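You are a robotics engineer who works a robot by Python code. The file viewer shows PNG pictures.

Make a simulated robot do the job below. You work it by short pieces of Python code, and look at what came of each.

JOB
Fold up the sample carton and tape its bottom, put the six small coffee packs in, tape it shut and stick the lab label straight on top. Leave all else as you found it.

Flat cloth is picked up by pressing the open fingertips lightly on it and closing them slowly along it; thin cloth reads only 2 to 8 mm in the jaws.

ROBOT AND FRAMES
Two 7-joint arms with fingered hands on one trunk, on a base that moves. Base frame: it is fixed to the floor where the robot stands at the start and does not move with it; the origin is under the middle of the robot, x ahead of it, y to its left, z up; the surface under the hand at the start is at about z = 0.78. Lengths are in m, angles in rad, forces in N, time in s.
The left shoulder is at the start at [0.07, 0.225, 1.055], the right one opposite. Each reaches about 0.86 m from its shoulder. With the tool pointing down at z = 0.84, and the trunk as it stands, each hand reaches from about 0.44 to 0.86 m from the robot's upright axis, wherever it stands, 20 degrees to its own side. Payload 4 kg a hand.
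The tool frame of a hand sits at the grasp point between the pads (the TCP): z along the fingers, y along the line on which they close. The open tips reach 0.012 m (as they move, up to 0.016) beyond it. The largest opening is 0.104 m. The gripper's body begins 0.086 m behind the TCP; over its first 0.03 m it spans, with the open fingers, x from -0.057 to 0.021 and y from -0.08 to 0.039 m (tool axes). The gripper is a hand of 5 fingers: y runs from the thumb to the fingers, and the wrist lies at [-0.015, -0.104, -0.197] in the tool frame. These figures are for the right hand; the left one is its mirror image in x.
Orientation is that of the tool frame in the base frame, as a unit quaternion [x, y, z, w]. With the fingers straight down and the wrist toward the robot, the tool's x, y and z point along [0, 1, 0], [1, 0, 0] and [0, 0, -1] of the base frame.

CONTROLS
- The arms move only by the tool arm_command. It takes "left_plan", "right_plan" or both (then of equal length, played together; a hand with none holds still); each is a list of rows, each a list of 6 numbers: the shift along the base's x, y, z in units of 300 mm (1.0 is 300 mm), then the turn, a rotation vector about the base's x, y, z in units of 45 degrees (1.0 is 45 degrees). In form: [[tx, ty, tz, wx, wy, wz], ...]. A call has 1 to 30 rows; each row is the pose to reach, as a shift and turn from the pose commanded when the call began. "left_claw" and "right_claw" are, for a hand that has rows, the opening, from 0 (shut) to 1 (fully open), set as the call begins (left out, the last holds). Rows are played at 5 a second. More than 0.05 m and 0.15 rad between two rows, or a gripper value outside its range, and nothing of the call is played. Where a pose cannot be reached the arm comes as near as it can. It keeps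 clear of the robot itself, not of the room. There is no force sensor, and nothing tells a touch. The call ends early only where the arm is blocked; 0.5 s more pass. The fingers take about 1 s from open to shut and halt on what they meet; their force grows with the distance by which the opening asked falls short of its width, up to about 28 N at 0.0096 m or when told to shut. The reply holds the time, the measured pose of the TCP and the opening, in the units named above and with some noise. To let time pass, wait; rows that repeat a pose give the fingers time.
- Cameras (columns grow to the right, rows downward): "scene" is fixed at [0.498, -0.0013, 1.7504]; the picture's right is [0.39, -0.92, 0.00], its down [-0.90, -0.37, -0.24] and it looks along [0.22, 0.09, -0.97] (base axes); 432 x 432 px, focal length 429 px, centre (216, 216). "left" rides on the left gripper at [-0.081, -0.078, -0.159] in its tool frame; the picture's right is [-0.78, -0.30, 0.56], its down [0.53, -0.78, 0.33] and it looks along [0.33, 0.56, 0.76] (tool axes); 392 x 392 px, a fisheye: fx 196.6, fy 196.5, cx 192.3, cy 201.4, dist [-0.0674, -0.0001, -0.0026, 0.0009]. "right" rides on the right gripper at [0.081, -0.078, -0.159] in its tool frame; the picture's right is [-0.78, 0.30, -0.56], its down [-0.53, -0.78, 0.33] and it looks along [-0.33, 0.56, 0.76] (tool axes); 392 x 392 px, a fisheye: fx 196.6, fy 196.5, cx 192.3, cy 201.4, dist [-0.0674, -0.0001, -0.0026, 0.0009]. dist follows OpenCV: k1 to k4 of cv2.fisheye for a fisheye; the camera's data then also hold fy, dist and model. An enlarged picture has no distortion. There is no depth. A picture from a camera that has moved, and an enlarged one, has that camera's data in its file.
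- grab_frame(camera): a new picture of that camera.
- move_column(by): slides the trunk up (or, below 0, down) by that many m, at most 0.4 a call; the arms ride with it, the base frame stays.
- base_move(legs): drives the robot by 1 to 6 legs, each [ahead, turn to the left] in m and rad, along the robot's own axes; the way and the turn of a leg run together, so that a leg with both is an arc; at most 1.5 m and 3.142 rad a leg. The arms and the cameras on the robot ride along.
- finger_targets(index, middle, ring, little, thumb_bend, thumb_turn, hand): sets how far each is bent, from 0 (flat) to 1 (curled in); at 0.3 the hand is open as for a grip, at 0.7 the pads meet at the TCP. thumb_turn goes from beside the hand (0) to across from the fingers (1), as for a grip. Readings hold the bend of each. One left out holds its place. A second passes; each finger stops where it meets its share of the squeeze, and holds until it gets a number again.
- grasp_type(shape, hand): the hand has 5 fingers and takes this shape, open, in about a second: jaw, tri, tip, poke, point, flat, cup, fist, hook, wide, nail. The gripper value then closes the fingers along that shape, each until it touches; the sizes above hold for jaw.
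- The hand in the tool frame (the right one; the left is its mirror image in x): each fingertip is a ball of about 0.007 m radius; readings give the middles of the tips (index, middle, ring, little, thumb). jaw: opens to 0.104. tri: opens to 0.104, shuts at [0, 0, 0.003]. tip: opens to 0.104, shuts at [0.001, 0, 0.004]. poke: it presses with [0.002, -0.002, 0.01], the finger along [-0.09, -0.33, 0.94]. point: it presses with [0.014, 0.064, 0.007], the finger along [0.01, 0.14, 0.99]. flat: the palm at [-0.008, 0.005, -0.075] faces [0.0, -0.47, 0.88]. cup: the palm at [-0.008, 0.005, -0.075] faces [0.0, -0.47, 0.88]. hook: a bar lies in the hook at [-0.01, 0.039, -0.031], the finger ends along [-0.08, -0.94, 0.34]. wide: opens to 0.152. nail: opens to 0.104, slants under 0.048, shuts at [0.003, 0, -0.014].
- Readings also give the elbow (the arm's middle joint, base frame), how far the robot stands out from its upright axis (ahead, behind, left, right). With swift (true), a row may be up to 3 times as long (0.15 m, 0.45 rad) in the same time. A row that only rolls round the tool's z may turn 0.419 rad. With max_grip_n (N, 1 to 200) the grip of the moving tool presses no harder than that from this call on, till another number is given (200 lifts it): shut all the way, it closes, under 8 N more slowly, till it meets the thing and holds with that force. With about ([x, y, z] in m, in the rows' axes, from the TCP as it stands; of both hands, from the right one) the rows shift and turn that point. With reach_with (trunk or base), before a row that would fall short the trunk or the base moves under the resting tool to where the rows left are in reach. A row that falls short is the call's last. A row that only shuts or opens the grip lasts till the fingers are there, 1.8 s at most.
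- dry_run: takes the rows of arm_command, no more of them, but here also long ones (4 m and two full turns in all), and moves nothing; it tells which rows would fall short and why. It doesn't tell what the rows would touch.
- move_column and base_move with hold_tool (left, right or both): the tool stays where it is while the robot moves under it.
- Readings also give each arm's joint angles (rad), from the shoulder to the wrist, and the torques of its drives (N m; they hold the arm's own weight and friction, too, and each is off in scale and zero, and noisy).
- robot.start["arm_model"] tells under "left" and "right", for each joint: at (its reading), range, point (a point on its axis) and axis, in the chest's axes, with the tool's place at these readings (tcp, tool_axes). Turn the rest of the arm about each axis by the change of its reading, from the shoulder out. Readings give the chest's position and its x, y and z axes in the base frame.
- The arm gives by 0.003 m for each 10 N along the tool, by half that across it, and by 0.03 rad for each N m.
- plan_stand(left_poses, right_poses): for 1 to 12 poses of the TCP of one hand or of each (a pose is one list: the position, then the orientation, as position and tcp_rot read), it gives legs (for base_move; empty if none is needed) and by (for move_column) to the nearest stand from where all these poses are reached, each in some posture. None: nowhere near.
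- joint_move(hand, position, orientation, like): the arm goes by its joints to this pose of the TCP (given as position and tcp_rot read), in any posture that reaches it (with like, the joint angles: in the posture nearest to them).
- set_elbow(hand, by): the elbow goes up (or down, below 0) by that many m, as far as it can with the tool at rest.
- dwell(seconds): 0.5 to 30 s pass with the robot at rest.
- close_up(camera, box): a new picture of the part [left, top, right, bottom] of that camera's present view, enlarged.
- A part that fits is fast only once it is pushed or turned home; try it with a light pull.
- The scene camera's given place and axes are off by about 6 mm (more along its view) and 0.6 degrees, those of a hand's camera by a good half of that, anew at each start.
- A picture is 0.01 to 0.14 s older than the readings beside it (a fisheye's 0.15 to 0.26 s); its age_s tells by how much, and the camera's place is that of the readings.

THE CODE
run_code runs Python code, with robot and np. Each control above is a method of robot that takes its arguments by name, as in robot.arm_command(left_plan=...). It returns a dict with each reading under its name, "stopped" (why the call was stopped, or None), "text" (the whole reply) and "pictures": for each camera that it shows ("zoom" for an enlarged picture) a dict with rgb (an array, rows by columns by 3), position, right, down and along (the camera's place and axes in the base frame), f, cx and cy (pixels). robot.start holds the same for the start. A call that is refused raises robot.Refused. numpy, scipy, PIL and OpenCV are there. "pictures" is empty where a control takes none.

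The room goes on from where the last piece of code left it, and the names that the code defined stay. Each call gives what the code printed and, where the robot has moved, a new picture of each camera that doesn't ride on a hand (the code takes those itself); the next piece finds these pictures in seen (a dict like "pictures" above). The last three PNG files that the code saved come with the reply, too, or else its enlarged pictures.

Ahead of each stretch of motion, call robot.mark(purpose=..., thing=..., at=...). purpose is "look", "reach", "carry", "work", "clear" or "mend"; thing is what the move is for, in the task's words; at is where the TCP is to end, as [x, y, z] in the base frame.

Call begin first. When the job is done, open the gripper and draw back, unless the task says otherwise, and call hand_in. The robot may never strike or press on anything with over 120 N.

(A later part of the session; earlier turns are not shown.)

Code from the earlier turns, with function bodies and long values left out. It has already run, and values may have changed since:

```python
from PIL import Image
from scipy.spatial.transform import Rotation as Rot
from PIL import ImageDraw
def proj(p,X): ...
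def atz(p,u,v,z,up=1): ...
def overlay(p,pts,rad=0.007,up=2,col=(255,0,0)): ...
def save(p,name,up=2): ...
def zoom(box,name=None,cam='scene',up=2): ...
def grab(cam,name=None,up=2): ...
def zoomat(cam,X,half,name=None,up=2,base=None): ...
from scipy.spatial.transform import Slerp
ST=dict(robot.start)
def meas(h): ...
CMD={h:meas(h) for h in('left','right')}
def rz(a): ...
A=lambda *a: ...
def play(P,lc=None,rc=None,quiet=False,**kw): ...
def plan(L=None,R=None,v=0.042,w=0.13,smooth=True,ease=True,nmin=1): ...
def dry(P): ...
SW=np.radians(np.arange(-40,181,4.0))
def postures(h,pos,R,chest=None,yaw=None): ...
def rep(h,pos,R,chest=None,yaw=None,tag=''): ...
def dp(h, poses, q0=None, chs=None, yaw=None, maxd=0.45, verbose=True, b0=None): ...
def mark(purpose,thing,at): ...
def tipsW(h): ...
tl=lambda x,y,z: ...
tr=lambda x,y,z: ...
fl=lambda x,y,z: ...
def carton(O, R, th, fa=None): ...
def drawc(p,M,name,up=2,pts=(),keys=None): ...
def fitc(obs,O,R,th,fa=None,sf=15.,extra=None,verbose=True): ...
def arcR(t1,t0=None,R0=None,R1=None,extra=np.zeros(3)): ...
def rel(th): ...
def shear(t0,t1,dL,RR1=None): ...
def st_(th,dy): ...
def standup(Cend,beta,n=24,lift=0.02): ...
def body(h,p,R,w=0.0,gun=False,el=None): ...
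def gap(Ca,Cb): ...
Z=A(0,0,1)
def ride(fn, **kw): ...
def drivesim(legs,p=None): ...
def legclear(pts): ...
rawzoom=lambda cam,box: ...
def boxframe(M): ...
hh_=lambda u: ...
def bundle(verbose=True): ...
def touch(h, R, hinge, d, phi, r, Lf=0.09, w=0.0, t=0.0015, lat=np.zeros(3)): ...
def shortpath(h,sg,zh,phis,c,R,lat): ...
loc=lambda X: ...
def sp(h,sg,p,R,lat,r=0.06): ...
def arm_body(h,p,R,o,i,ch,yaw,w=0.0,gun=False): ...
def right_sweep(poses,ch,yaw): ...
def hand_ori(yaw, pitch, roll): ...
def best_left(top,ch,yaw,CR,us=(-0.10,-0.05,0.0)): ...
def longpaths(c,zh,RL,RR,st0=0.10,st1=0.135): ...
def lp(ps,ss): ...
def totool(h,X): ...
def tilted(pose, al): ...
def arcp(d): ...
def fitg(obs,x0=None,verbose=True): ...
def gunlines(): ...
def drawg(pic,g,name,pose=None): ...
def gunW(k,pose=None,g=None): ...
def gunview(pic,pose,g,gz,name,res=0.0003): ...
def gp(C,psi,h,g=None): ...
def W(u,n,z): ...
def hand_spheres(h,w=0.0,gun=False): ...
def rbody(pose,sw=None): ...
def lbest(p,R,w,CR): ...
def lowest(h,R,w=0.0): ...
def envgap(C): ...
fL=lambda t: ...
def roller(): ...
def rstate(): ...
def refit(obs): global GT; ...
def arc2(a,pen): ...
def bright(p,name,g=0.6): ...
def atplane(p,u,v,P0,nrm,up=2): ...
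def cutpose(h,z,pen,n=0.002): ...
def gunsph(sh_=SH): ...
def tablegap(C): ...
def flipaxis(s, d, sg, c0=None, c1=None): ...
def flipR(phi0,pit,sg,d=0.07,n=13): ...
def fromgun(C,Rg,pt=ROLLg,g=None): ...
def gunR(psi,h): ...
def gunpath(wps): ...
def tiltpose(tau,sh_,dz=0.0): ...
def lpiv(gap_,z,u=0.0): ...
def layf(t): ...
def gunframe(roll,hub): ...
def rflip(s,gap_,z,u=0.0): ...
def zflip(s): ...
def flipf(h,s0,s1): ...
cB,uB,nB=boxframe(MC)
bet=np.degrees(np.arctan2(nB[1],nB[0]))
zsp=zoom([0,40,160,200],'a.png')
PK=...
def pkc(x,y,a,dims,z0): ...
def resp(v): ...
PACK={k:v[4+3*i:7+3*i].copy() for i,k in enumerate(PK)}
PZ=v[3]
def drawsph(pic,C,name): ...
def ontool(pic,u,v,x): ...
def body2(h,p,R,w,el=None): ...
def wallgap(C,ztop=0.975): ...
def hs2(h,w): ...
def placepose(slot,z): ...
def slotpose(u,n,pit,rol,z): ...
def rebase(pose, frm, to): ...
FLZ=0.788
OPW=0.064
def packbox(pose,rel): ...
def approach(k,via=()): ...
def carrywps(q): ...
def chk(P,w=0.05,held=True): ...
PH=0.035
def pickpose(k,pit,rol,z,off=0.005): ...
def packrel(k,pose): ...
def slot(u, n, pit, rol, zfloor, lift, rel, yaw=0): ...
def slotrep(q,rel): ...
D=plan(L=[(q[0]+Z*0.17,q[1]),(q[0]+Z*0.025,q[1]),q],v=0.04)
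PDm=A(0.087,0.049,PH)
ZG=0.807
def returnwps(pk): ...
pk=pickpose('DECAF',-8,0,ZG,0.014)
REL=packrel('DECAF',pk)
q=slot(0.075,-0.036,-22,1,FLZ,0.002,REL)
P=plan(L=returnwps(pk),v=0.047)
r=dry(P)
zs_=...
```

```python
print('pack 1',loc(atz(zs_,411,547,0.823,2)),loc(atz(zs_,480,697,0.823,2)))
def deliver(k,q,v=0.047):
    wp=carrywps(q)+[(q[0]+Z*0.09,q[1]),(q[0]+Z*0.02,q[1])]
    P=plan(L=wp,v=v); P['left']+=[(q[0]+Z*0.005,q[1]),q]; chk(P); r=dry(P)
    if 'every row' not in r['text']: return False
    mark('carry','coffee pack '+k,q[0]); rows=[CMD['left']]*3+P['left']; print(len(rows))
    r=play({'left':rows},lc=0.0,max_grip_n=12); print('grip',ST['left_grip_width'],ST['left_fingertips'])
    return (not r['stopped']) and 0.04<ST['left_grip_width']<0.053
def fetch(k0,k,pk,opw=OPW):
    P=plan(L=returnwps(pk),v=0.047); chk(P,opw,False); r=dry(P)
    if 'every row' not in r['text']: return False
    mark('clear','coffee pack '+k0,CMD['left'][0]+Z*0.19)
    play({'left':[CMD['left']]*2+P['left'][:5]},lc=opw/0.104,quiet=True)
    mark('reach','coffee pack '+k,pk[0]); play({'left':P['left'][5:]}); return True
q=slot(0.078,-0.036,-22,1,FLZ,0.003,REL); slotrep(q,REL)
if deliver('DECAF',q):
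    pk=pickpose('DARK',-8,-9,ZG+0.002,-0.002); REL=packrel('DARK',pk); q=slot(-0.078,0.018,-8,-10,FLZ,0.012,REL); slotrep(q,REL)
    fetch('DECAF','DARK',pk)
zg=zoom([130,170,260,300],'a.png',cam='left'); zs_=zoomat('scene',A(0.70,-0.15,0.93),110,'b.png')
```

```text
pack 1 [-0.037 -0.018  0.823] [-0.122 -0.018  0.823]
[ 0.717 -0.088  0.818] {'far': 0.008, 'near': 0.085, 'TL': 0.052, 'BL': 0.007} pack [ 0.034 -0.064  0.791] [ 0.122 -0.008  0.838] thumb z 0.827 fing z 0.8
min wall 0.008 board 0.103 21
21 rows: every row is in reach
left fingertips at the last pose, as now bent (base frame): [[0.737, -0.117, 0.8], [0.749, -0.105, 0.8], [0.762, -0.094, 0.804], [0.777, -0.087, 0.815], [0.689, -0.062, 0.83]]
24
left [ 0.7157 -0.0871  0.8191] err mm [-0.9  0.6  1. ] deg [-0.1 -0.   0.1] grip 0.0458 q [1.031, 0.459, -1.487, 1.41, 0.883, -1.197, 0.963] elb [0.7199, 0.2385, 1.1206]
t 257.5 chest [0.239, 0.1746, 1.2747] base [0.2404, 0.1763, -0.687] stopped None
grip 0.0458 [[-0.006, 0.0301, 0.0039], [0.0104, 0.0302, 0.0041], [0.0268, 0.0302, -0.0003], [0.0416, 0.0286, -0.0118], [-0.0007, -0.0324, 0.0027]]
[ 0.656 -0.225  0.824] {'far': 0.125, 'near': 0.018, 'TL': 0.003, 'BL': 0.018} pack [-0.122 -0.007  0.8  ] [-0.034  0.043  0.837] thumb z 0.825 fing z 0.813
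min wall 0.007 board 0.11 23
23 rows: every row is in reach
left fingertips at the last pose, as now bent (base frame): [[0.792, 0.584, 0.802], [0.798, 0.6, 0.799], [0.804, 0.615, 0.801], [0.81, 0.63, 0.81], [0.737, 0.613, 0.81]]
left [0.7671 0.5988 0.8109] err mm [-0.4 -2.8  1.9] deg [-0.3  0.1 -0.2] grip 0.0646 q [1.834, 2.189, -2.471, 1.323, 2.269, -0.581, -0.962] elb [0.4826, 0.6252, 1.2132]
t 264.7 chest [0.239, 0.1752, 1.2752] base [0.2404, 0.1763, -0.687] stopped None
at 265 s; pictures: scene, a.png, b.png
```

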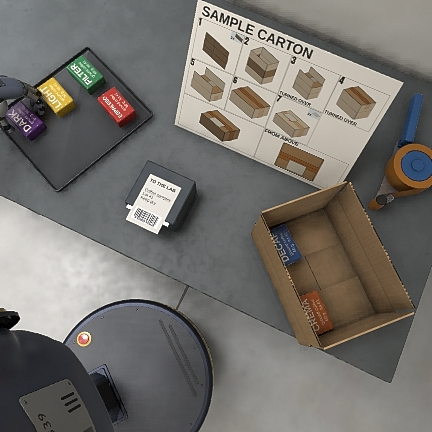

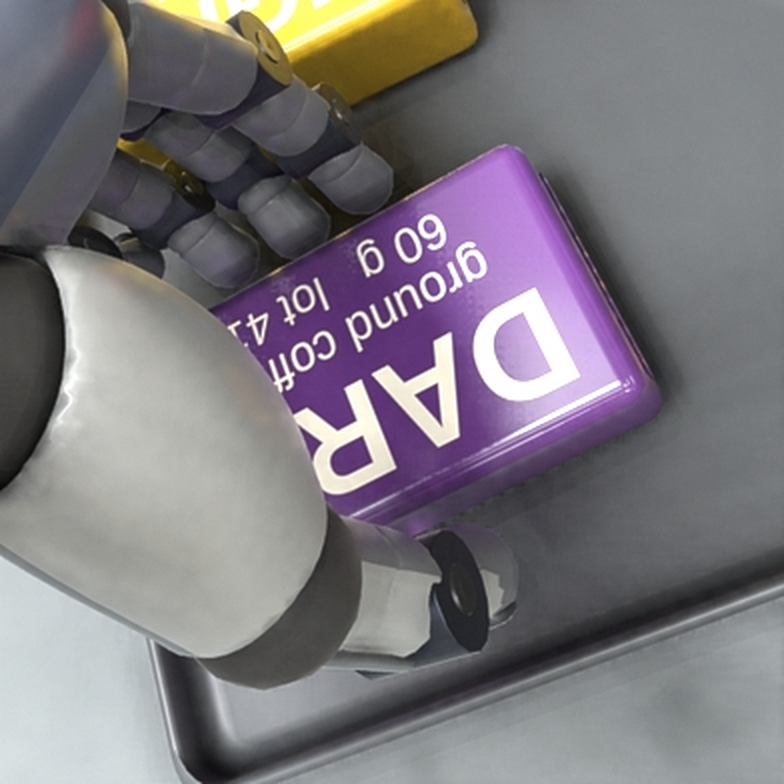

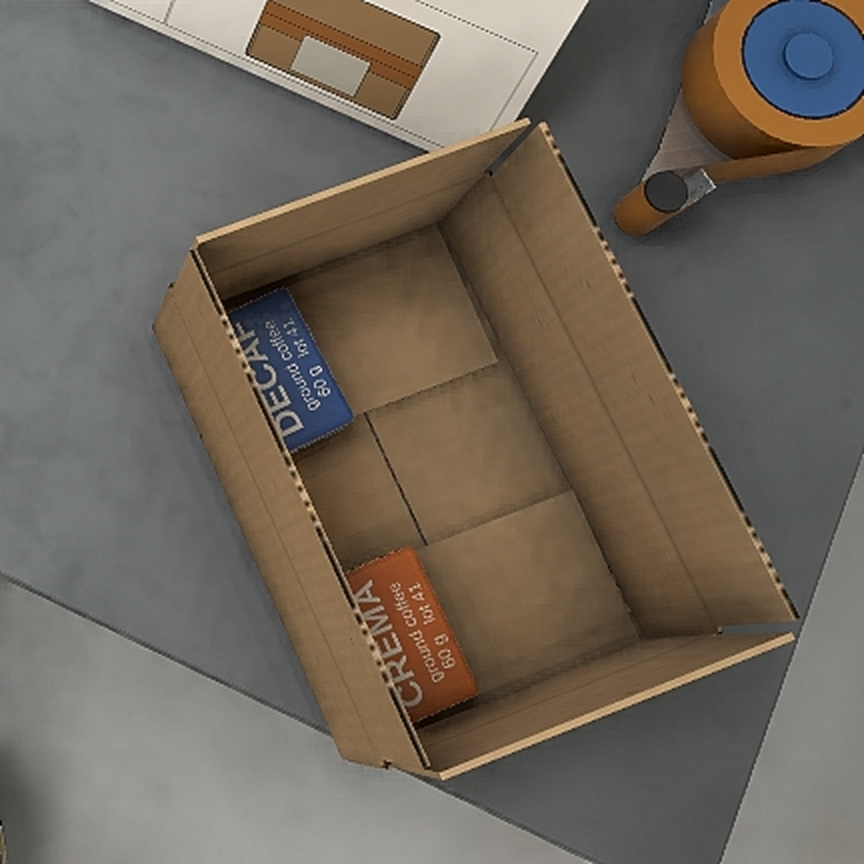

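```python
print('pack 2',loc(atz(zs_,286,287,0.823,2)),loc(atz(zs_,355,421,0.823,2)))
def fetch(k0,k,pk,rel_w=0.058,opw=OPW,wps=None):
    P=plan(L=wps or returnwps(pk),v=0.047); chk(P,rel_w,False); r=dry(P)
    if 'every row' not in r['text']: return False
    mark('clear','coffee pack '+k0,CMD['left'][0]+Z*0.19)
    play({'left':[CMD['left']]*2+P['left'][:5]},lc=rel_w/0.104,quiet=True)
    mark('reach','coffee pack '+k,pk[0]); play({'left':P['left'][5:]},lc=opw/0.104); return True
REL=packrel('DARK',meas('left')); q=slot(-0.078,0.0195,-7,-10,FLZ,0.014,REL); slotrep(q,REL); print(wallgap(body2('left',*q,0.058)))
if deliver('DARK',q):
    pk=pickpose('LIGHT',-8,0,ZG+0.003,0.014)
    fetch('DARK','LIGHT',pk)
zg=zoom([130,170,260,300],'a.png',cam='left'); zs_=zoomat('scene',A(0.70,-0.15,0.93),110,'b.png')
```

```text
pack 2 [ 0.12  -0.02   0.823] [ 0.037 -0.016  0.823]
[ 0.656 -0.228  0.828] {'far': 0.128, 'near': 0.022, 'TL': 0.002, 'BL': 0.019} pack [-0.122 -0.006  0.802] [-0.034  0.045  0.839] thumb z 0.829 fing z 0.818
{'far': 0.1283980889328249, 'near': 0.021575250743712592, 'TL': 0.0033139752436041284, 'BL': 0.018507807652232762}
min wall 0.005 board 0.126 28
28 rows: every row is in reach
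left fingertips at the last pose, as now bent (base frame): [[0.677, -0.26, 0.821], [0.689, -0.249, 0.818], [0.702, -0.237, 0.819], [0.716, -0.228, 0.828], [0.627, -0.2, 0.83]]
31
left [ 0.6555 -0.2284  0.8276] err mm [-0.2 -0.5 -0.6] deg [ 0.1 -0.3 -0.1] grip 0.0451 q [0.972, 0.195, -1.436, 1.258, 0.599, -1.0, 1.176] elb [0.6724, 0.1681, 1.0933]
t 275.6 chest [0.2383, 0.1748, 1.2758] base [0.2404, 0.1763, -0.687] stopped None
grip 0.0451 [[-0.0059, 0.0288, 0.0043], [0.0112, 0.0283, 0.0048], [0.0274, 0.0286, -0.0001], [0.0424, 0.0353, -0.012], [0.0001, -0.0332, 0.0025]]
min wall 0.003 board 0.085 25
25 rows: every row is in reach
left fingertips at the last pose, as now bent (base frame): [[0.866, 0.532, 0.802], [0.873, 0.547, 0.802], [0.881, 0.561, 0.806], [0.894, 0.571, 0.817], [0.813, 0.564, 0.812]]
left [0.8428 0.5502 0.8088] err mm [-0.9  0.3 -1.2] deg [-0.1 -0.1 -0.1] grip 0.0631 q [1.625, 1.854, -2.517, 1.381, 2.426, -0.26, -0.915] elb [0.5778, 0.6012, 1.2545]
t 282.7 chest [0.2378, 0.1761, 1.2761] base [0.2404, 0.1763, -0.687] stopped None
at 283 s; pictures: scene, a.png, b.png
```

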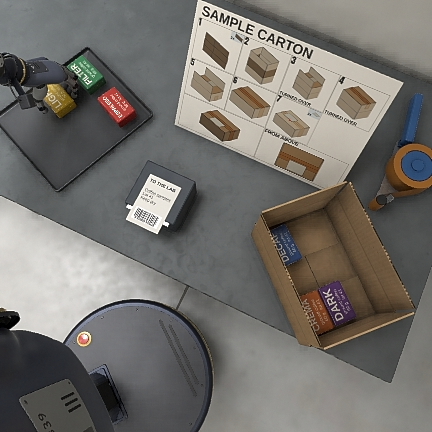

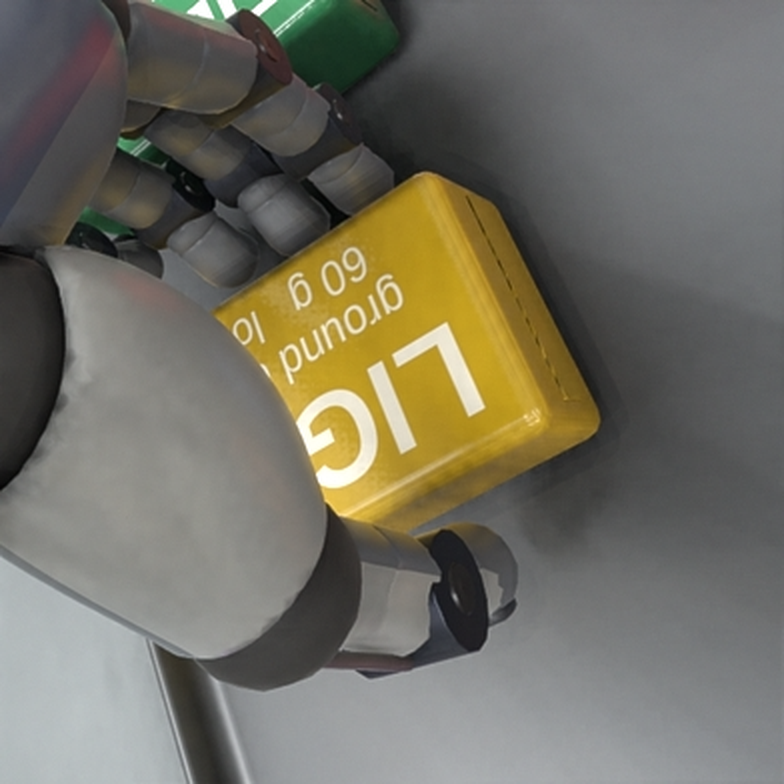

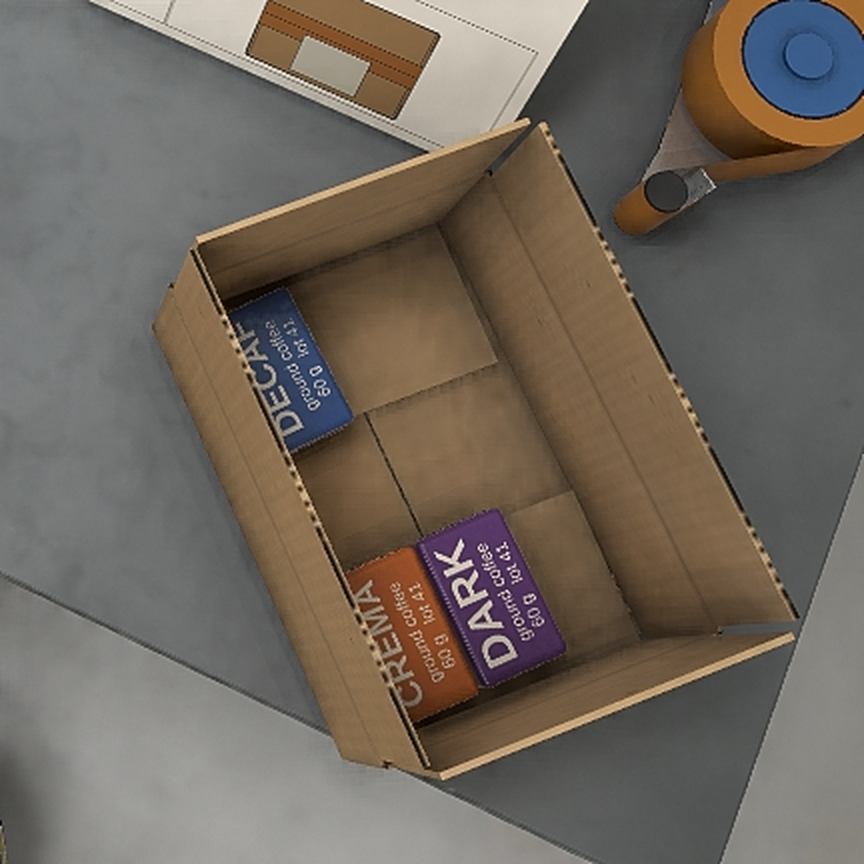

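```python
print('pack 3',[loc(atz(zs_,*p,0.823,2)).tolist() for p in[(417,541),(497,508),(567,657),(488,688)]])
def pickL(k,yw,pit,rol,z,off=0.009):
    x,y,a=PACK[k]; R=hand_ori(a+yw,pit,rol); return A(x,y,z)-rz(a+yw).apply([0,off,0]),R
for k in('ESPRESSO','FILTER'):
    for yw in(0,-180): rep('left',*pickL(k,yw,-5,0,0.808),tag=k+str(yw))
pk5=pickL('ESPRESSO',0,-5,0,0.809); rel5=packrel('ESPRESSO',pk5)
for pit in(-6,-10,-14):
    for n in(0.004,0.010): q=slot(0.0,n,pit,0,0.785,0.002,rel5); g=wallgap(body2('left',*q,0.096)); print(pit,n,q[0].round(3),{k:round(x,3) for k,x in g.items()})
rep('left',*q); o,D=postures('left',*q); print([round(min(wallgap(body2('left',*q,0.096,o['el'][np.abs(np.degrees(SW)-sw).argmin()])[-12:]).values()),3) for sw in(50,70,90)])
```

```text
pack 3 [[-0.035, -0.013, 0.823], [-0.036, 0.035, 0.823], [-0.121, 0.034, 0.823], [-0.119, -0.012, 0.823]]
ESPRESSO0 l D0.48  | q6- sw -40..132(176) best 108 m0.74 [ 0.3  1.3 -0.9  1.6  0.8 -1.3  2.2] | q6+ sw -40..132(124) best 119 m0.61 [ 1.   1.4 -1.7  1.6 -2.2  1.2 -0.8]
ESPRESSO-180 l D0.59  | q6- sw 12..140(132) best 104 m0.74 [ 0.2  1.3 -0.6  0.9  2.1 -1.3 -2.1] | q6+ sw 12..148(140) best 128 m0.88 [ 0.8  1.3 -1.6  0.9 -0.6  1.1  0.9]
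FILTER0 l D0.55  | q6- sw -40..140(184) best 119 m0.99 [ 0.4  1.4 -1.1  1.2  1.  -1.   2. ] | q6+ sw -40..140(128) best 128 m0.78 [ 0.9  1.4 -1.7  1.2 -2.1  0.9 -1.1]
FILTER-180 left out of reach 0.668
-6 0.004 [ 0.693 -0.167  0.811] {'far': 0.079, 'near': 0.013, 'TL': 0.01, 'BL': -0.004}
-6 0.01 [ 0.698 -0.171  0.811] {'far': 0.079, 'near': 0.013, 'TL': 0.004, 'BL': 0.001}
-10 0.004 [ 0.694 -0.167  0.814] {'far': 0.079, 'near': 0.016, 'TL': 0.008, 'BL': 0.011}
-10 0.01 [ 0.698 -0.172  0.814] {'far': 0.079, 'near': 0.017, 'TL': 0.002, 'BL': 0.016}
-14 0.004 [ 0.694 -0.168  0.817] {'far': 0.079, 'near': 0.02, 'TL': 0.006, 'BL': 0.025}
-14 0.01 [ 0.698 -0.172  0.817] {'far': 0.078, 'near': 0.021, 'TL': -0.0, 'BL': 0.03}
 l D0.55  | q6- sw -16..136(156) best 80 m0.65 [ 1.1  0.3 -1.6  1.2  0.8 -1.1  1.1] | q6+ sw 40..136(100) best 92 m0.63 [ 1.2  0.2 -1.8  1.2 -2.2  1.  -2. ]
[0.022, 0.03, 0.036]
at 283 s; pictures: none, as the robot has not moved
```

```python
REL=packrel('LIGHT',meas('left')); q=slot(0.079,0.020,-7,1,FLZ,0.014,REL); slotrep(q,REL)
if deliver('LIGHT',q):
    pk=pickL('ESPRESSO',0,-6,0,0.809,0.008); pk=(pk[0]-rz(63.5).apply([0.002,0,0]),pk[1])
    p0,R0=CMD['left']; sl=Slerp([0,1],Rot.concatenate([R0,pk[1]])); top=A(p0[0],p0[1],1.0)
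    wps=[(p0+Z*0.05,R0),(top,R0),(top+A(0.005,0.07,0.022),sl(0.05)),(A(0.80,0.16,1.0),sl(0.35)),(A(0.85,0.35,0.93),sl(0.8)),(pk[0]+Z*0.065,pk[1]),(pk[0]+Z*0.028,pk[1]),pk]
    fetch('LIGHT','ESPRESSO',pk,opw=0.104,wps=wps)
zg=zoom([120,150,280,310],'a.png',cam='left'); zs_=zoomat('scene',A(0.70,-0.15,0.93),110,'b.png')
```

```text
[ 0.756 -0.125  0.826] {'far': 0.006, 'near': 0.085, 'TL': 0.003, 'BL': 0.02} pack [ 0.035 -0.005  0.802] [0.123 0.045 0.839] thumb z 0.827 fing z 0.817
min wall 0.005 board 0.077 24
24 rows: every row is in reach
left fingertips at the last pose, as now bent (base frame): [[0.778, -0.157, 0.817], [0.79, -0.145, 0.818], [0.803, -0.134, 0.822], [0.816, -0.125, 0.834], [0.727, -0.098, 0.828]]
27
left [ 0.7562 -0.126   0.8265] err mm [ 0.5 -0.9  0.5] deg [-0.3 -0.1 -0.1] grip 0.0463 q [0.89, 0.436, -1.283, 1.4, 0.543, -1.112, 0.946] elb [0.6999, 0.2463, 1.0858]
t 289.0 chest [0.2375, 0.1758, 1.2762] base [0.2404, 0.1763, -0.687] stopped None
grip 0.0463 [[-0.0058, 0.0304, 0.0038], [0.0108, 0.0306, 0.0034], [0.0275, 0.031, -0.0001], [0.0428, 0.0283, -0.0127], [0.0004, -0.0321, 0.0026]]
min wall 0.004 board 0.042 23
23 rows: every row is in reach
left fingertips at the last pose, as now bent (base frame): [[0.908, 0.434, 0.802], [0.893, 0.442, 0.802], [0.878, 0.45, 0.806], [0.864, 0.456, 0.818], [0.876, 0.382, 0.809]]
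left [0.8891 0.4108 0.8081] err mm [-1.3 -0.5 -0.9] deg [-0.  -0.1 -0.3] grip 0.1019 q [0.497, 1.37, -1.178, 1.56, 0.834, -1.21, 2.278] elb [0.6764, 0.5248, 1.2062]
t 295.8 chest [0.2377, 0.1743, 1.2787] base [0.2404, 0.1763, -0.687] stopped None
at 296 s; pictures: scene, a.png, b.png
```

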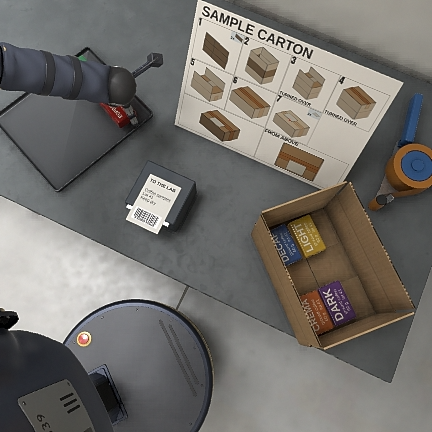

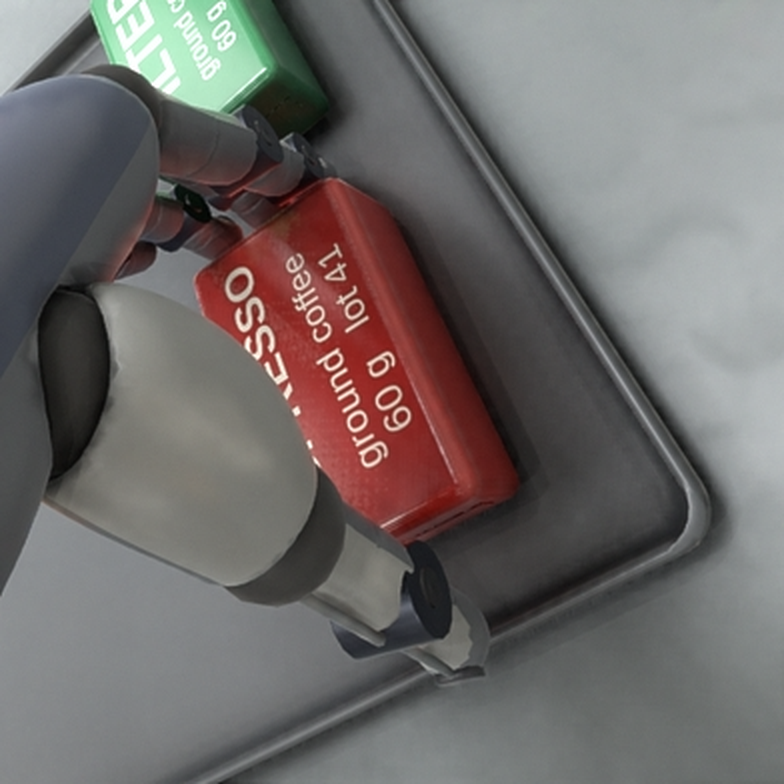

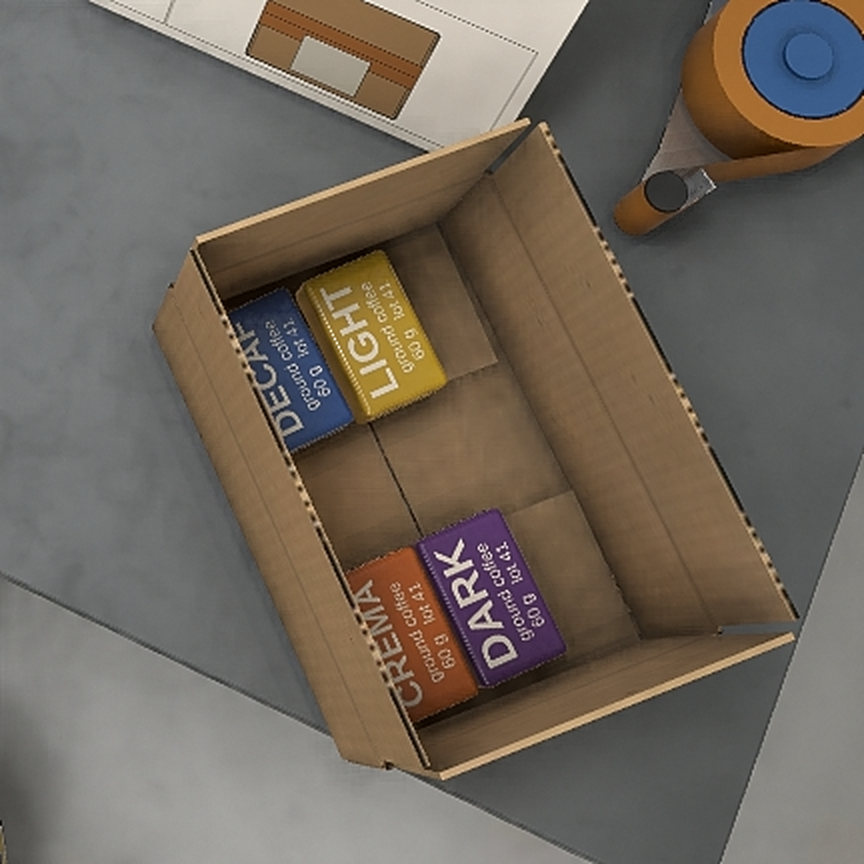

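```python
print('pack 4',[loc(atz(zs_,*p,0.823,2)).tolist() for p in[(372,417),(446,386),(384,249)]])
REL=packrel('ESPRESSO',meas('left')); q=slot(0.0,0.004,-10,0,0.785,0.003,REL); B=np.array([loc(x) for x in packbox(q,REL)]); print(B.min(0),B.max(0),wallgap(body2('left',*q,0.096)))
def carrywps(q):
    p0,R0=CMD['left']; sl=Slerp([0,1],Rot.concatenate([R0,q[1]])); top=A(q[0][0],q[0][1],1.014)
    return [(p0+Z*0.045,R0),(A(0.845,min(p0[1]-0.08,0.38),0.935),sl(0.2)),(A(0.78,0.14,1.02),sl(0.68)),(top+A(0.005,0.07,0.012),sl(0.96)),(top-Z*0.012,q[1])]
_chk=chk
def chk(P,w=0.09,held=True): _chk(P,w,held)
if True:
    wp=carrywps(q)+[(q[0]+Z*0.09,q[1]),(q[0]+Z*0.02,q[1])]; P=plan(L=wp,v=0.047); P['left']+=[(q[0]+Z*0.005,q[1]),q]; chk(P); r=dry(P)
    if 'every row' in r['text']:
        mark('carry','coffee pack ESPRESSO',q[0]); play({'left':[CMD['left']]*3+P['left']},lc=0.0,max_grip_n=12); print('grip',ST['left_grip_width'],ST['left_fingertips'])
gl_=grab('left','a.png')
```

```text
pack 4 [[0.035, -0.007, 0.823], [0.035, 0.039, 0.823], [0.12, 0.041, 0.823]]
[-0.025 -0.041  0.788] [0.025 0.049 0.829] {'far': 0.07706524411854944, 'near': 0.01786774799744575, 'TL': 0.011124590718337457, 'BL': 0.00765783484313879}
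min wall 0.008 board 0.055 25
25 rows: every row is in reach
left fingertips at the last pose, as now bent (base frame): [[0.729, -0.209, 0.801], [0.742, -0.198, 0.799], [0.753, -0.185, 0.804], [0.765, -0.176, 0.823], [0.651, -0.123, 0.822]]
left [ 0.6929 -0.1632  0.812 ] err mm [ 0.1  0.7 -1.7] deg [-0.2 -0.2 -0.1] grip 0.0809 q [0.89, 0.286, -1.337, 1.34, 0.522, -1.173, 1.038] elb [0.6781, 0.2003, 1.0769]
t 302.7 chest [0.2393, 0.1744, 1.2772] base [0.2404, 0.1763, -0.687] stopped None
grip 0.0809 [[-0.0059, 0.0459, 0.0048], [0.0111, 0.0475, 0.0035], [0.0278, 0.047, 0.0011], [0.0421, 0.0424, -0.0125], [-0.0003, -0.0486, 0.0033]]
at 303 s; pictures: scene, a.png
```

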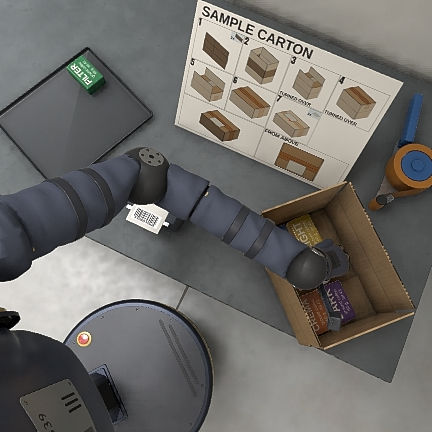

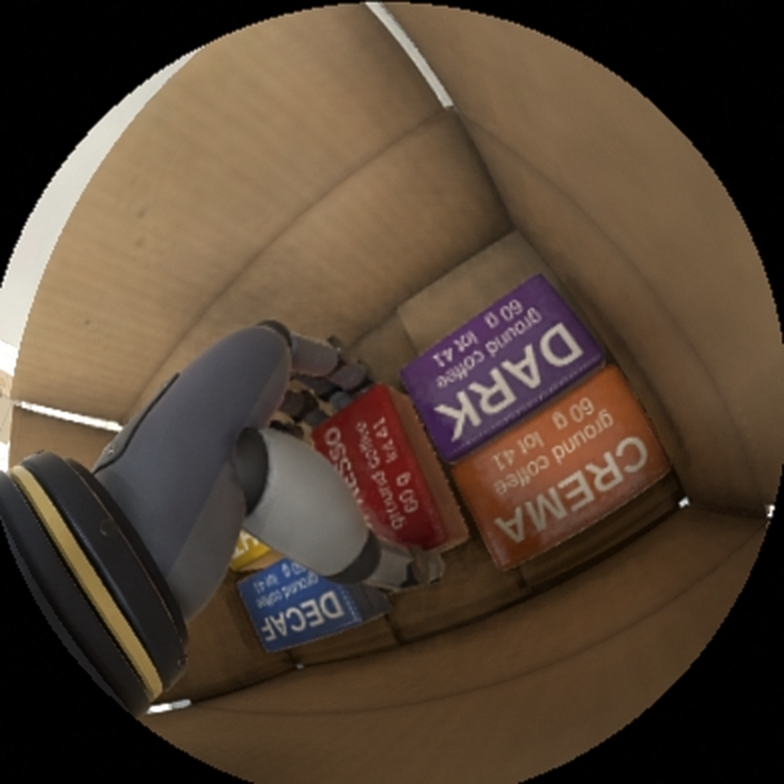

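```python
print(meas('left'),CMD['left'] if 'left' in CMD else CMD)
```

```text
(array([ 0.6929, -0.1632,  0.812 ]), Rotation.from_matrix(array([[ 0.7027,  0.7012, -0.1207],
                            [ 0.7115, -0.6927,  0.1181],
                            [-0.0008, -0.1688, -0.9856]]))) (array([ 0.6928, -0.1639,  0.8137]), Rotation.from_matrix(array([[ 0.702 ,  0.7014, -0.1237],
                            [ 0.7122, -0.6913,  0.1219],
                            [ 0.    , -0.1736, -0.9848]])))
at 303 s; pictures: none, as the robot has not moved
```

```python
print(PACK, PDm, PZ, FLZ, OPW)
ps=grab('scene'); save(ps,'s.png')
pl=grab('left'); save(pl,'l.png')
```

```text
{'CREMA': array([ 0.7202,  0.4926, 67.1672]), 'DECAF': array([ 0.8008,  0.4538, 68.6293]), 'ESPRESSO': array([ 0.8841,  0.4166, 63.5437]), 'DARK': array([ 0.7668,  0.5997, 69.3416]), 'LIGHT': array([ 0.8498,  0.5625, 64.3568]), 'FILTER': array([ 0.9326,  0.5248, 66.2028])} [0.087 0.049 0.035] 0.7856765818601434 0.788 0.064
at 303 s; pictures: s.png, l.png
```

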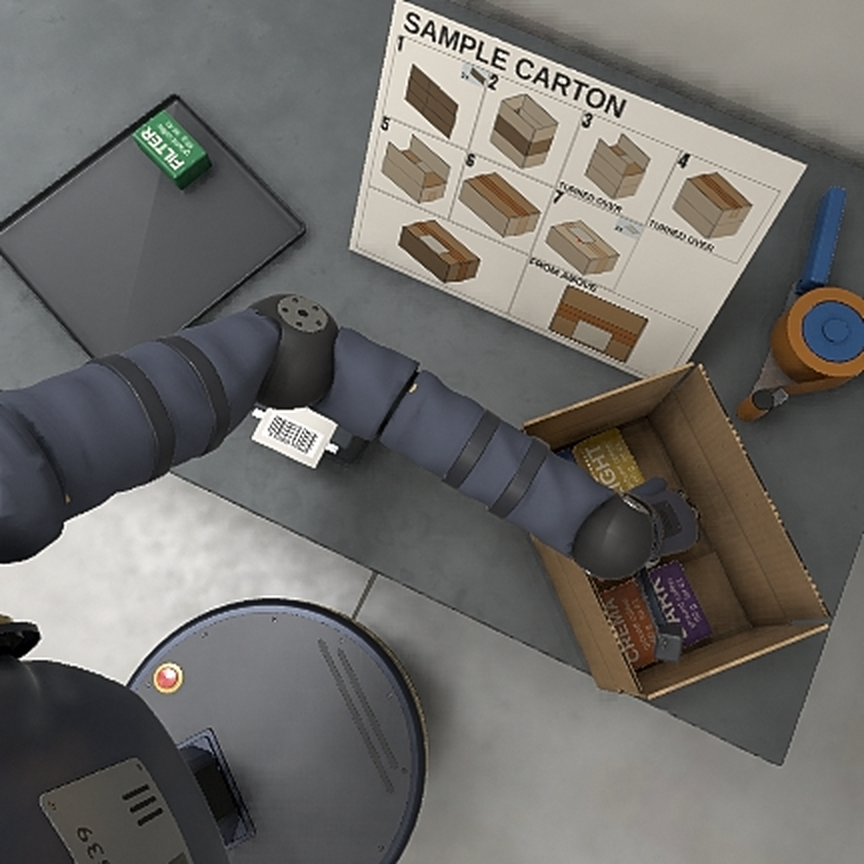

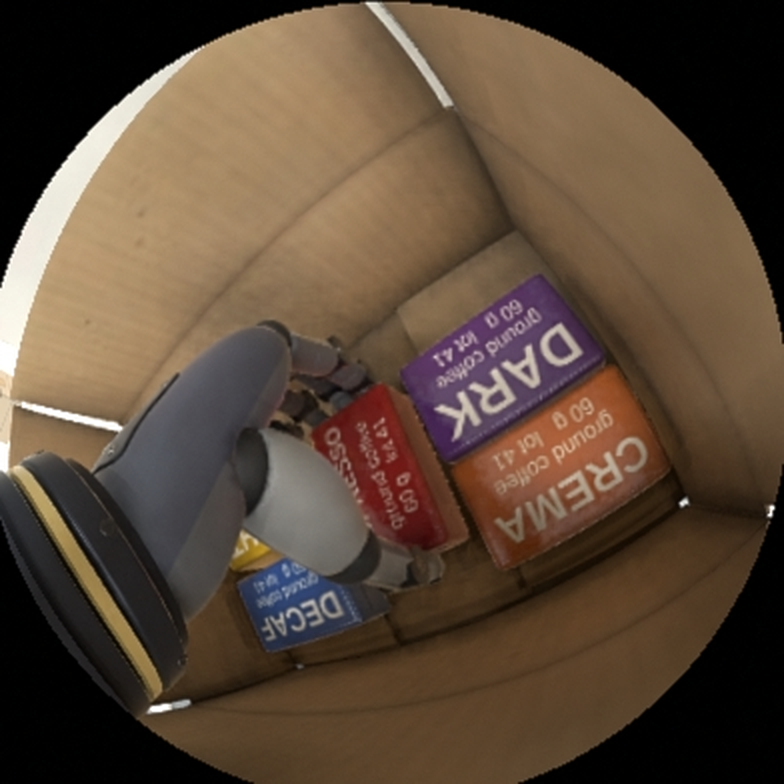

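```python
pk=pickL('FILTER',0,-6,0,0.809,0.008); a=PACK['FILTER'][2]
pk=(pk[0]+rz(a).apply([-0.002,0,0]),pk[1])
print(pk[0],pk[1].as_matrix().round(2))
print(hand_ori(bet,-10,0).as_matrix().round(2))
```

```text
[0.9392 0.5198 0.809 ] [[-0.91  0.4  -0.04]
 [ 0.4   0.91 -0.1 ]
 [ 0.   -0.1  -0.99]]
[[ 0.7   0.7  -0.12]
 [ 0.71 -0.69  0.12]
 [ 0.   -0.17 -0.98]]
at 303 s; pictures: none, as the robot has not moved
```

```python
p0,R0=CMD['left']; sl=Slerp([0,1],Rot.concatenate([R0,pk[1]])); top=A(p0[0],p0[1],1.0)
wps=[(p0+Z*.05,R0),(top,R0),(top+A(0.005,0.07,0.022),sl(.05)),(A(0.80,0.16,1.0),sl(.35)),(A(0.85,0.35,0.93),sl(.8)),(pk[0]+Z*0.065,pk[1]),(pk[0]+Z*0.028,pk[1])]
ok=fetch('ESPRESSO','FILTER',(pk[0],pk[1]),rel_w=0.094,opw=0.104,wps=wps)
print(ok)
pl=grab('left','l.png'); SC=grab('scene','s.png')
zoomat('scene',A(*cB[:2],0.82),70,'z.png')
```

```text
min wall 0.012 board 0.081 25
25 rows: every row is in reach
left fingertips at the last pose, as now bent (base frame): [[0.963, 0.558, 0.828], [0.947, 0.566, 0.828], [0.932, 0.573, 0.831], [0.918, 0.575, 0.845], [0.919, 0.474, 0.839]]
left [0.9365 0.5191 0.8352] err mm [-2.7 -0.7 -1.8] deg [ 0.1 -0.  -0. ] grip 0.1017 q [0.452, 1.485, -1.14, 1.323, 1.025, -1.026, 2.005] elb [0.6674, 0.5403, 1.2373]
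t 310.0 chest [0.2392, 0.1755, 1.2756] base [0.2404, 0.1763, -0.687] stopped None
True
at 310 s; pictures: scene, l.png, s.png, z.png
```

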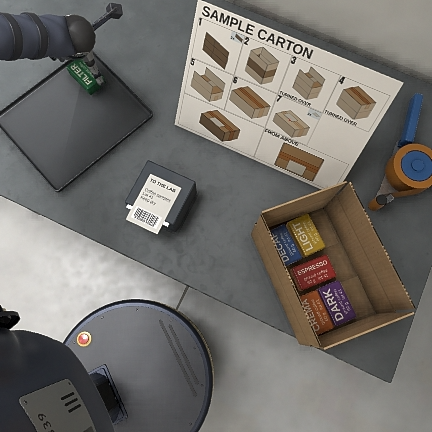

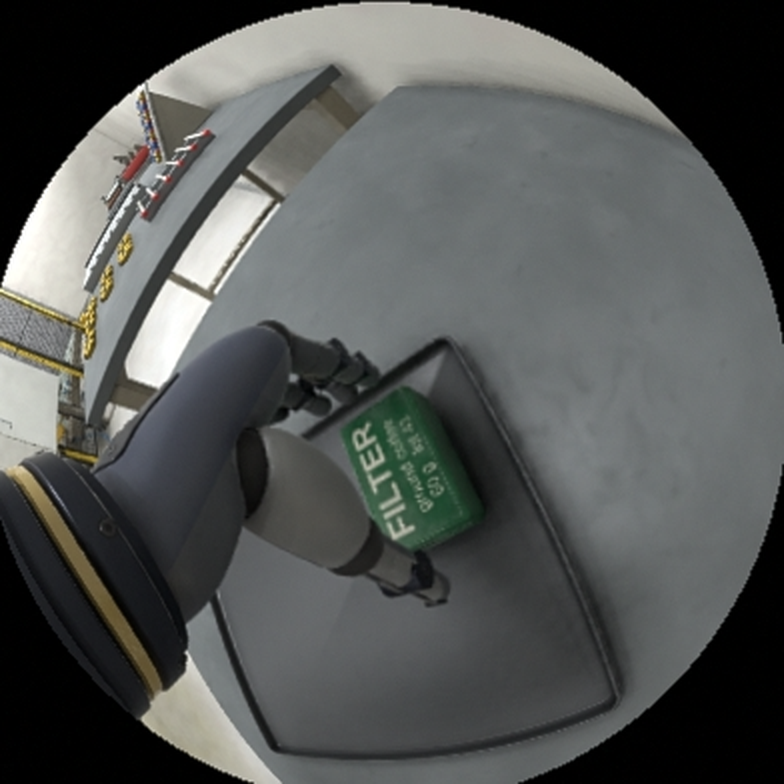

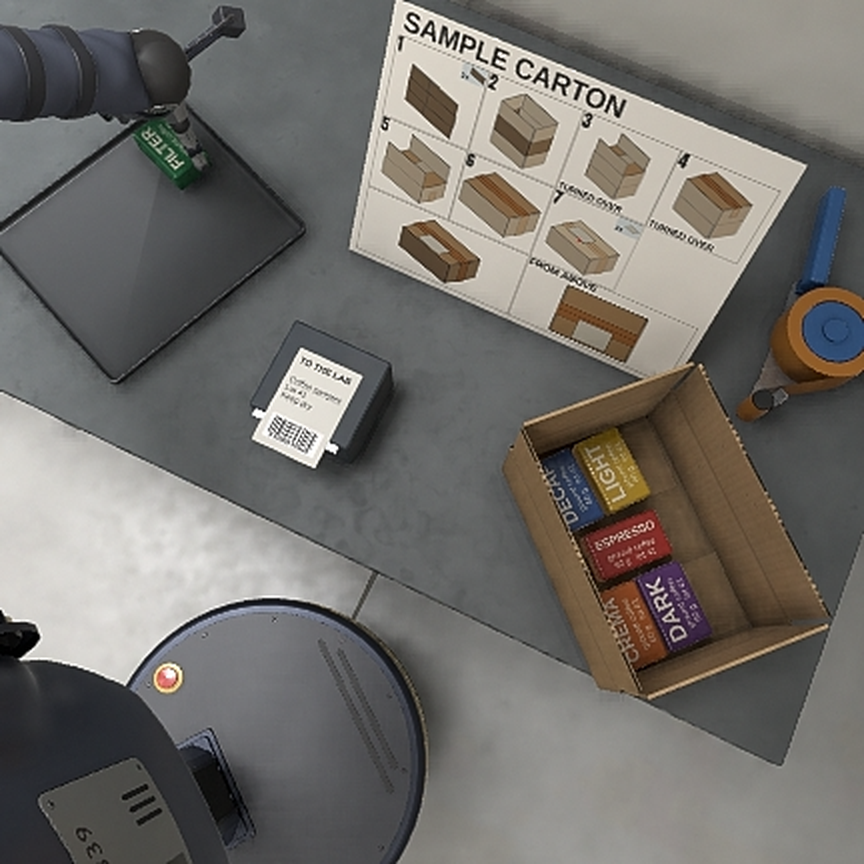

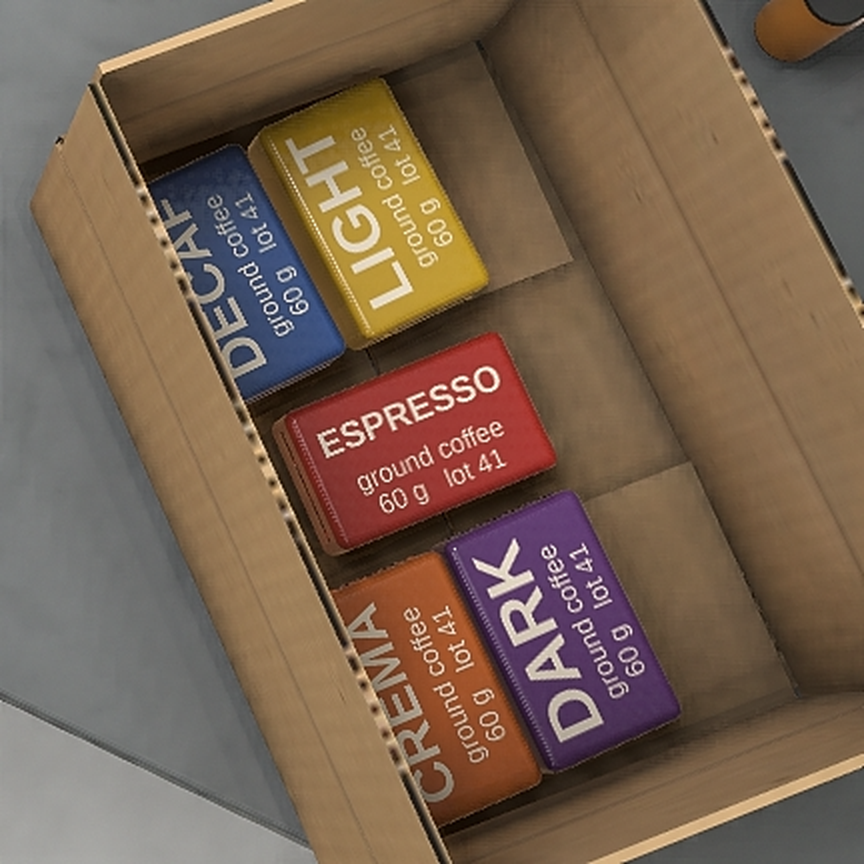

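```python
T=tipsW('left') if tipsW.__code__.co_argcount else None
print(T)
x,y,a=PACK['FILTER']; print(rz(a).inv().apply(np.array(T)-A(x,y,0)).round(4))
z=zoom([130,130,290,320-30],cam='left')
C=A(x,y,PZ)+rz(a).apply(np.array([[a_,b,c] for a_ in(-.5,.5) for b in(-.5,.5) for c in(0,1)])*PDm)
```

```text
[[0.9655 0.5701 0.8261]
 [0.9499 0.5768 0.8258]
 [0.9345 0.5837 0.8291]
 [0.92   0.5904 0.8483]
 [0.9126 0.4649 0.839 ]]
[[ 0.0547 -0.0118  0.8261]
 [ 0.0546  0.0051  0.8258]
 [ 0.0546  0.022   0.8291]
 [ 0.0549  0.038   0.8483]
 [-0.0629 -0.0058  0.839 ]]
at 310 s; pictures: 596_zoom.png
```

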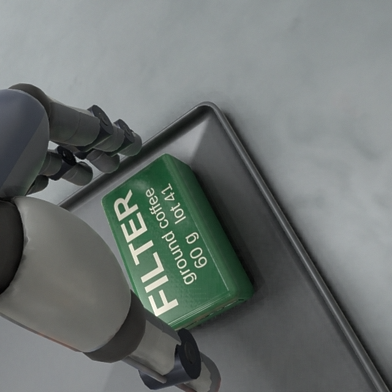

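```python
im=overlay(z,list(C)+list(T),rad=0.002); im.save('o.png')
```

```text
at 310 s; pictures: o.png
```

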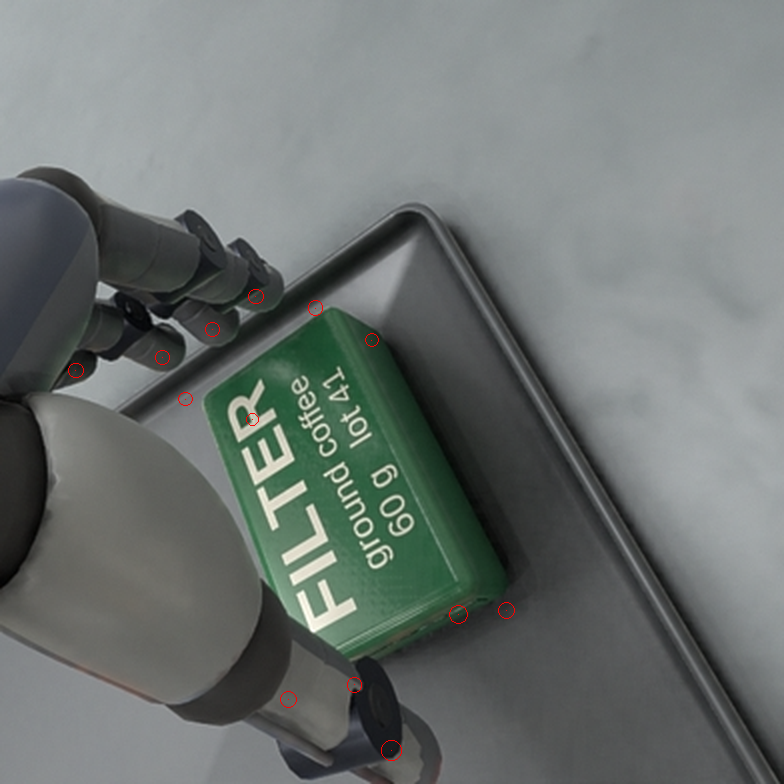

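```python
zs=zoomat('scene',A(0.95,0.55,0.8),40,'zs.png')
for zz in(0.79,0.795,0.80):
    for uv in[(300,268),(150,392),(412,207)]:
        X=atz(z,*uv,zz,up=2); print(zz,uv,rz(a).inv().apply(X-A(x,y,0)).round(4))
```

```text
0.79 (300, 268) [ 0.0785 -0.0147  0.79  ]
0.79 (150, 392) [0.0733 0.0568 0.79  ]
0.79 (412, 207) [ 0.0722 -0.0565  0.79  ]
0.795 (300, 268) [ 0.075  -0.0165  0.795 ]
0.795 (150, 392) [0.07   0.0533 0.795 ]
0.795 (412, 207) [ 0.0689 -0.0572  0.795 ]
0.8 (300, 268) [ 0.0716 -0.0182  0.8   ]
0.8 (150, 392) [0.0667 0.0499 0.8   ]
0.8 (412, 207) [ 0.0656 -0.058   0.8   ]
at 310 s; pictures: zs.png
```

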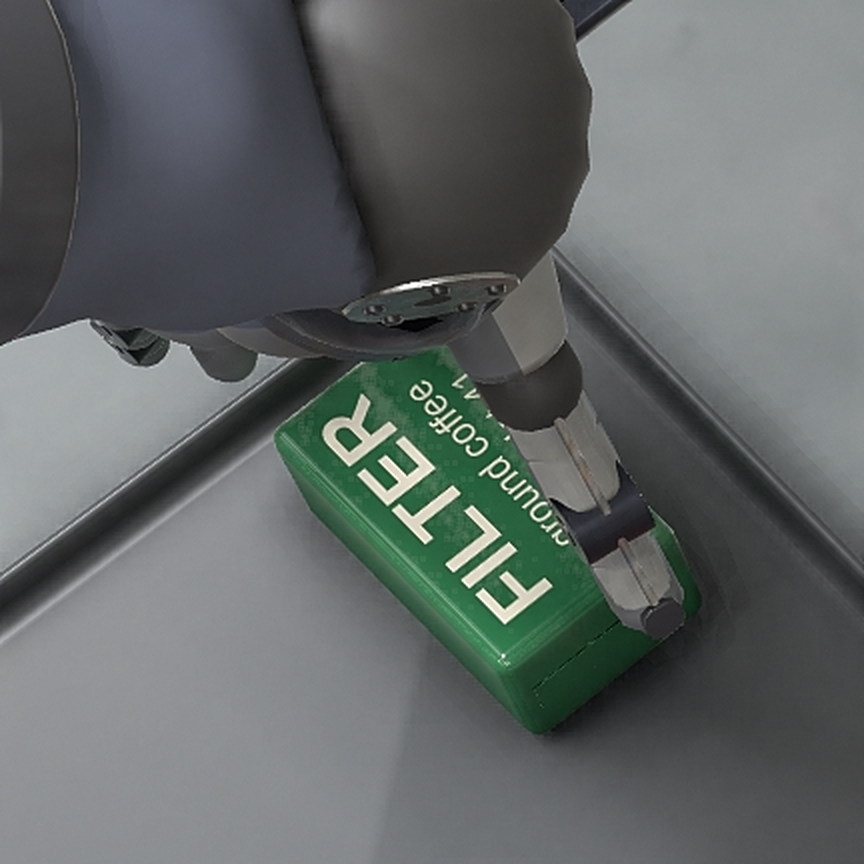

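```python
mark('reach','coffee pack FILTER',pk[0])
r=play({'left':[(pk[0]+Z*0.008,pk[1]),pk]},quiet=True)
r=play({'left':[pk]*3},lc=0.0,max_grip_n=12)
print('grip',ST['left_grip_width'],ST['left_fingertips'])
REL=packrel('FILTER',meas('left'))
q=slot(0,0.004,-10,0,0.820,0.003,REL); slotrep(q,REL)
z=zoom([130,130,290,290],'z.png',cam='left')
```

```text
left [0.9385 0.5196 0.8095] err mm [-0.7 -0.2  0.5] deg [ 0.3 -0.  -0. ] grip 0.0815 q [0.433, 1.419, -1.147, 1.25, 1.0, -0.99, 2.012] elb [0.6673, 0.5292, 1.2167]
t 312.6 chest [0.2394, 0.1754, 1.2755] base [0.2404, 0.1763, -0.687] stopped None
grip 0.0815 [[-0.0051, 0.0467, 0.0041], [0.0115, 0.0465, 0.0034], [0.0279, 0.0472, -0.0002], [0.0439, 0.0431, -0.0126], [0.0, -0.0488, 0.0026]]
[ 0.693 -0.165  0.85 ] {'far': 0.077, 'near': 0.044, 'TL': 0.018, 'BL': 0.027} pack [-0.025 -0.041  0.823] [0.025 0.049 0.864] thumb z 0.853 fing z 0.839
at 313 s; pictures: scene, z.png
```

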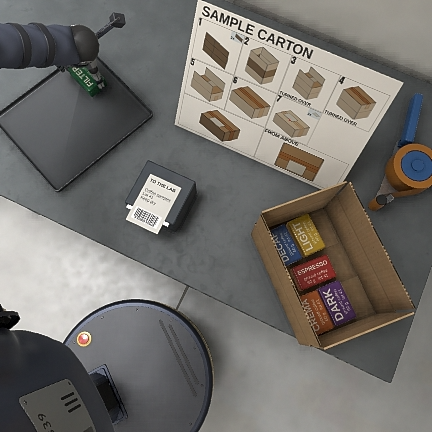

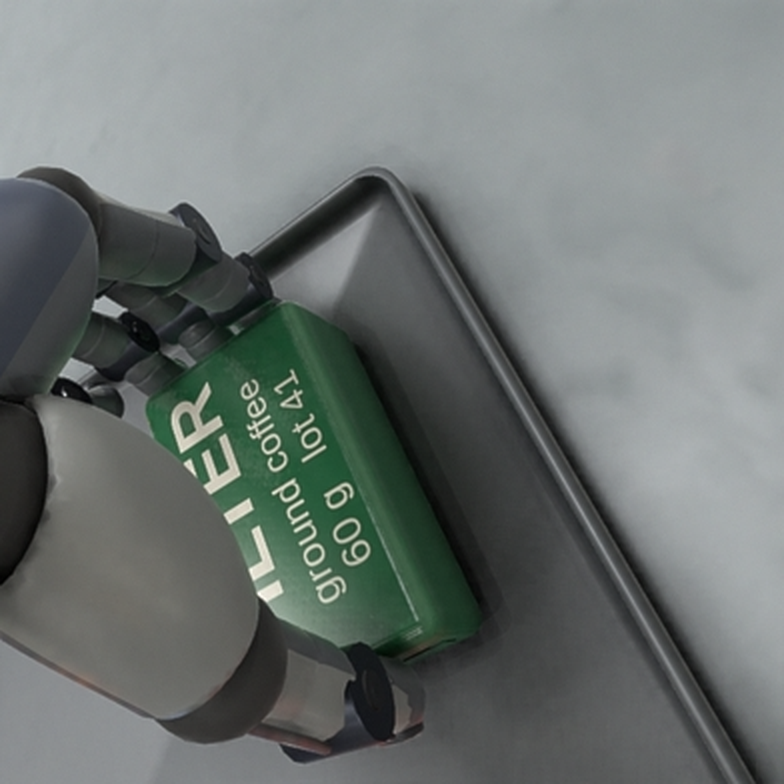

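```python
SC=grab('scene'); zs=zoomat('scene',A(*cB[:2],0.82),70,'z.png')
for uv in[(288,410),(499,331),(558,463),(340,551)]: print(loc(atz(zs,*uv,0.820,up=2)))
for pit in(-6,-8,-10):
    q=slot(0,0.002,pit,0,0.820,0.002,REL); 
    g=wallgap(body2('left',*q,0.095)); B=np.array([loc(x) for x in packbox(q,REL)]); print(pit,q[0].round(3),{k:round(x,3) for k,x in g.items()},B.min(0),B.max(0))
```

```text
[ 0.027 -0.043  0.82 ]
[0.024 0.037 0.82 ]
[-0.026  0.036  0.82 ]
[-0.024 -0.047  0.82 ]
-6 [ 0.691 -0.163  0.846] {'far': 0.078, 'near': 0.036, 'TL': 0.015, 'BL': 0.012} [-0.025 -0.042  0.822] [0.025 0.046 0.857]
-8 [ 0.691 -0.163  0.848] {'far': 0.078, 'near': 0.04, 'TL': 0.014, 'BL': 0.019} [-0.025 -0.042  0.822] [0.025 0.046 0.86 ]
-10 [ 0.692 -0.163  0.849] {'far': 0.078, 'near': 0.043, 'TL': 0.013, 'BL': 0.025} [-0.025 -0.043  0.822] [0.025 0.047 0.863]
at 313 s; pictures: z.png
```

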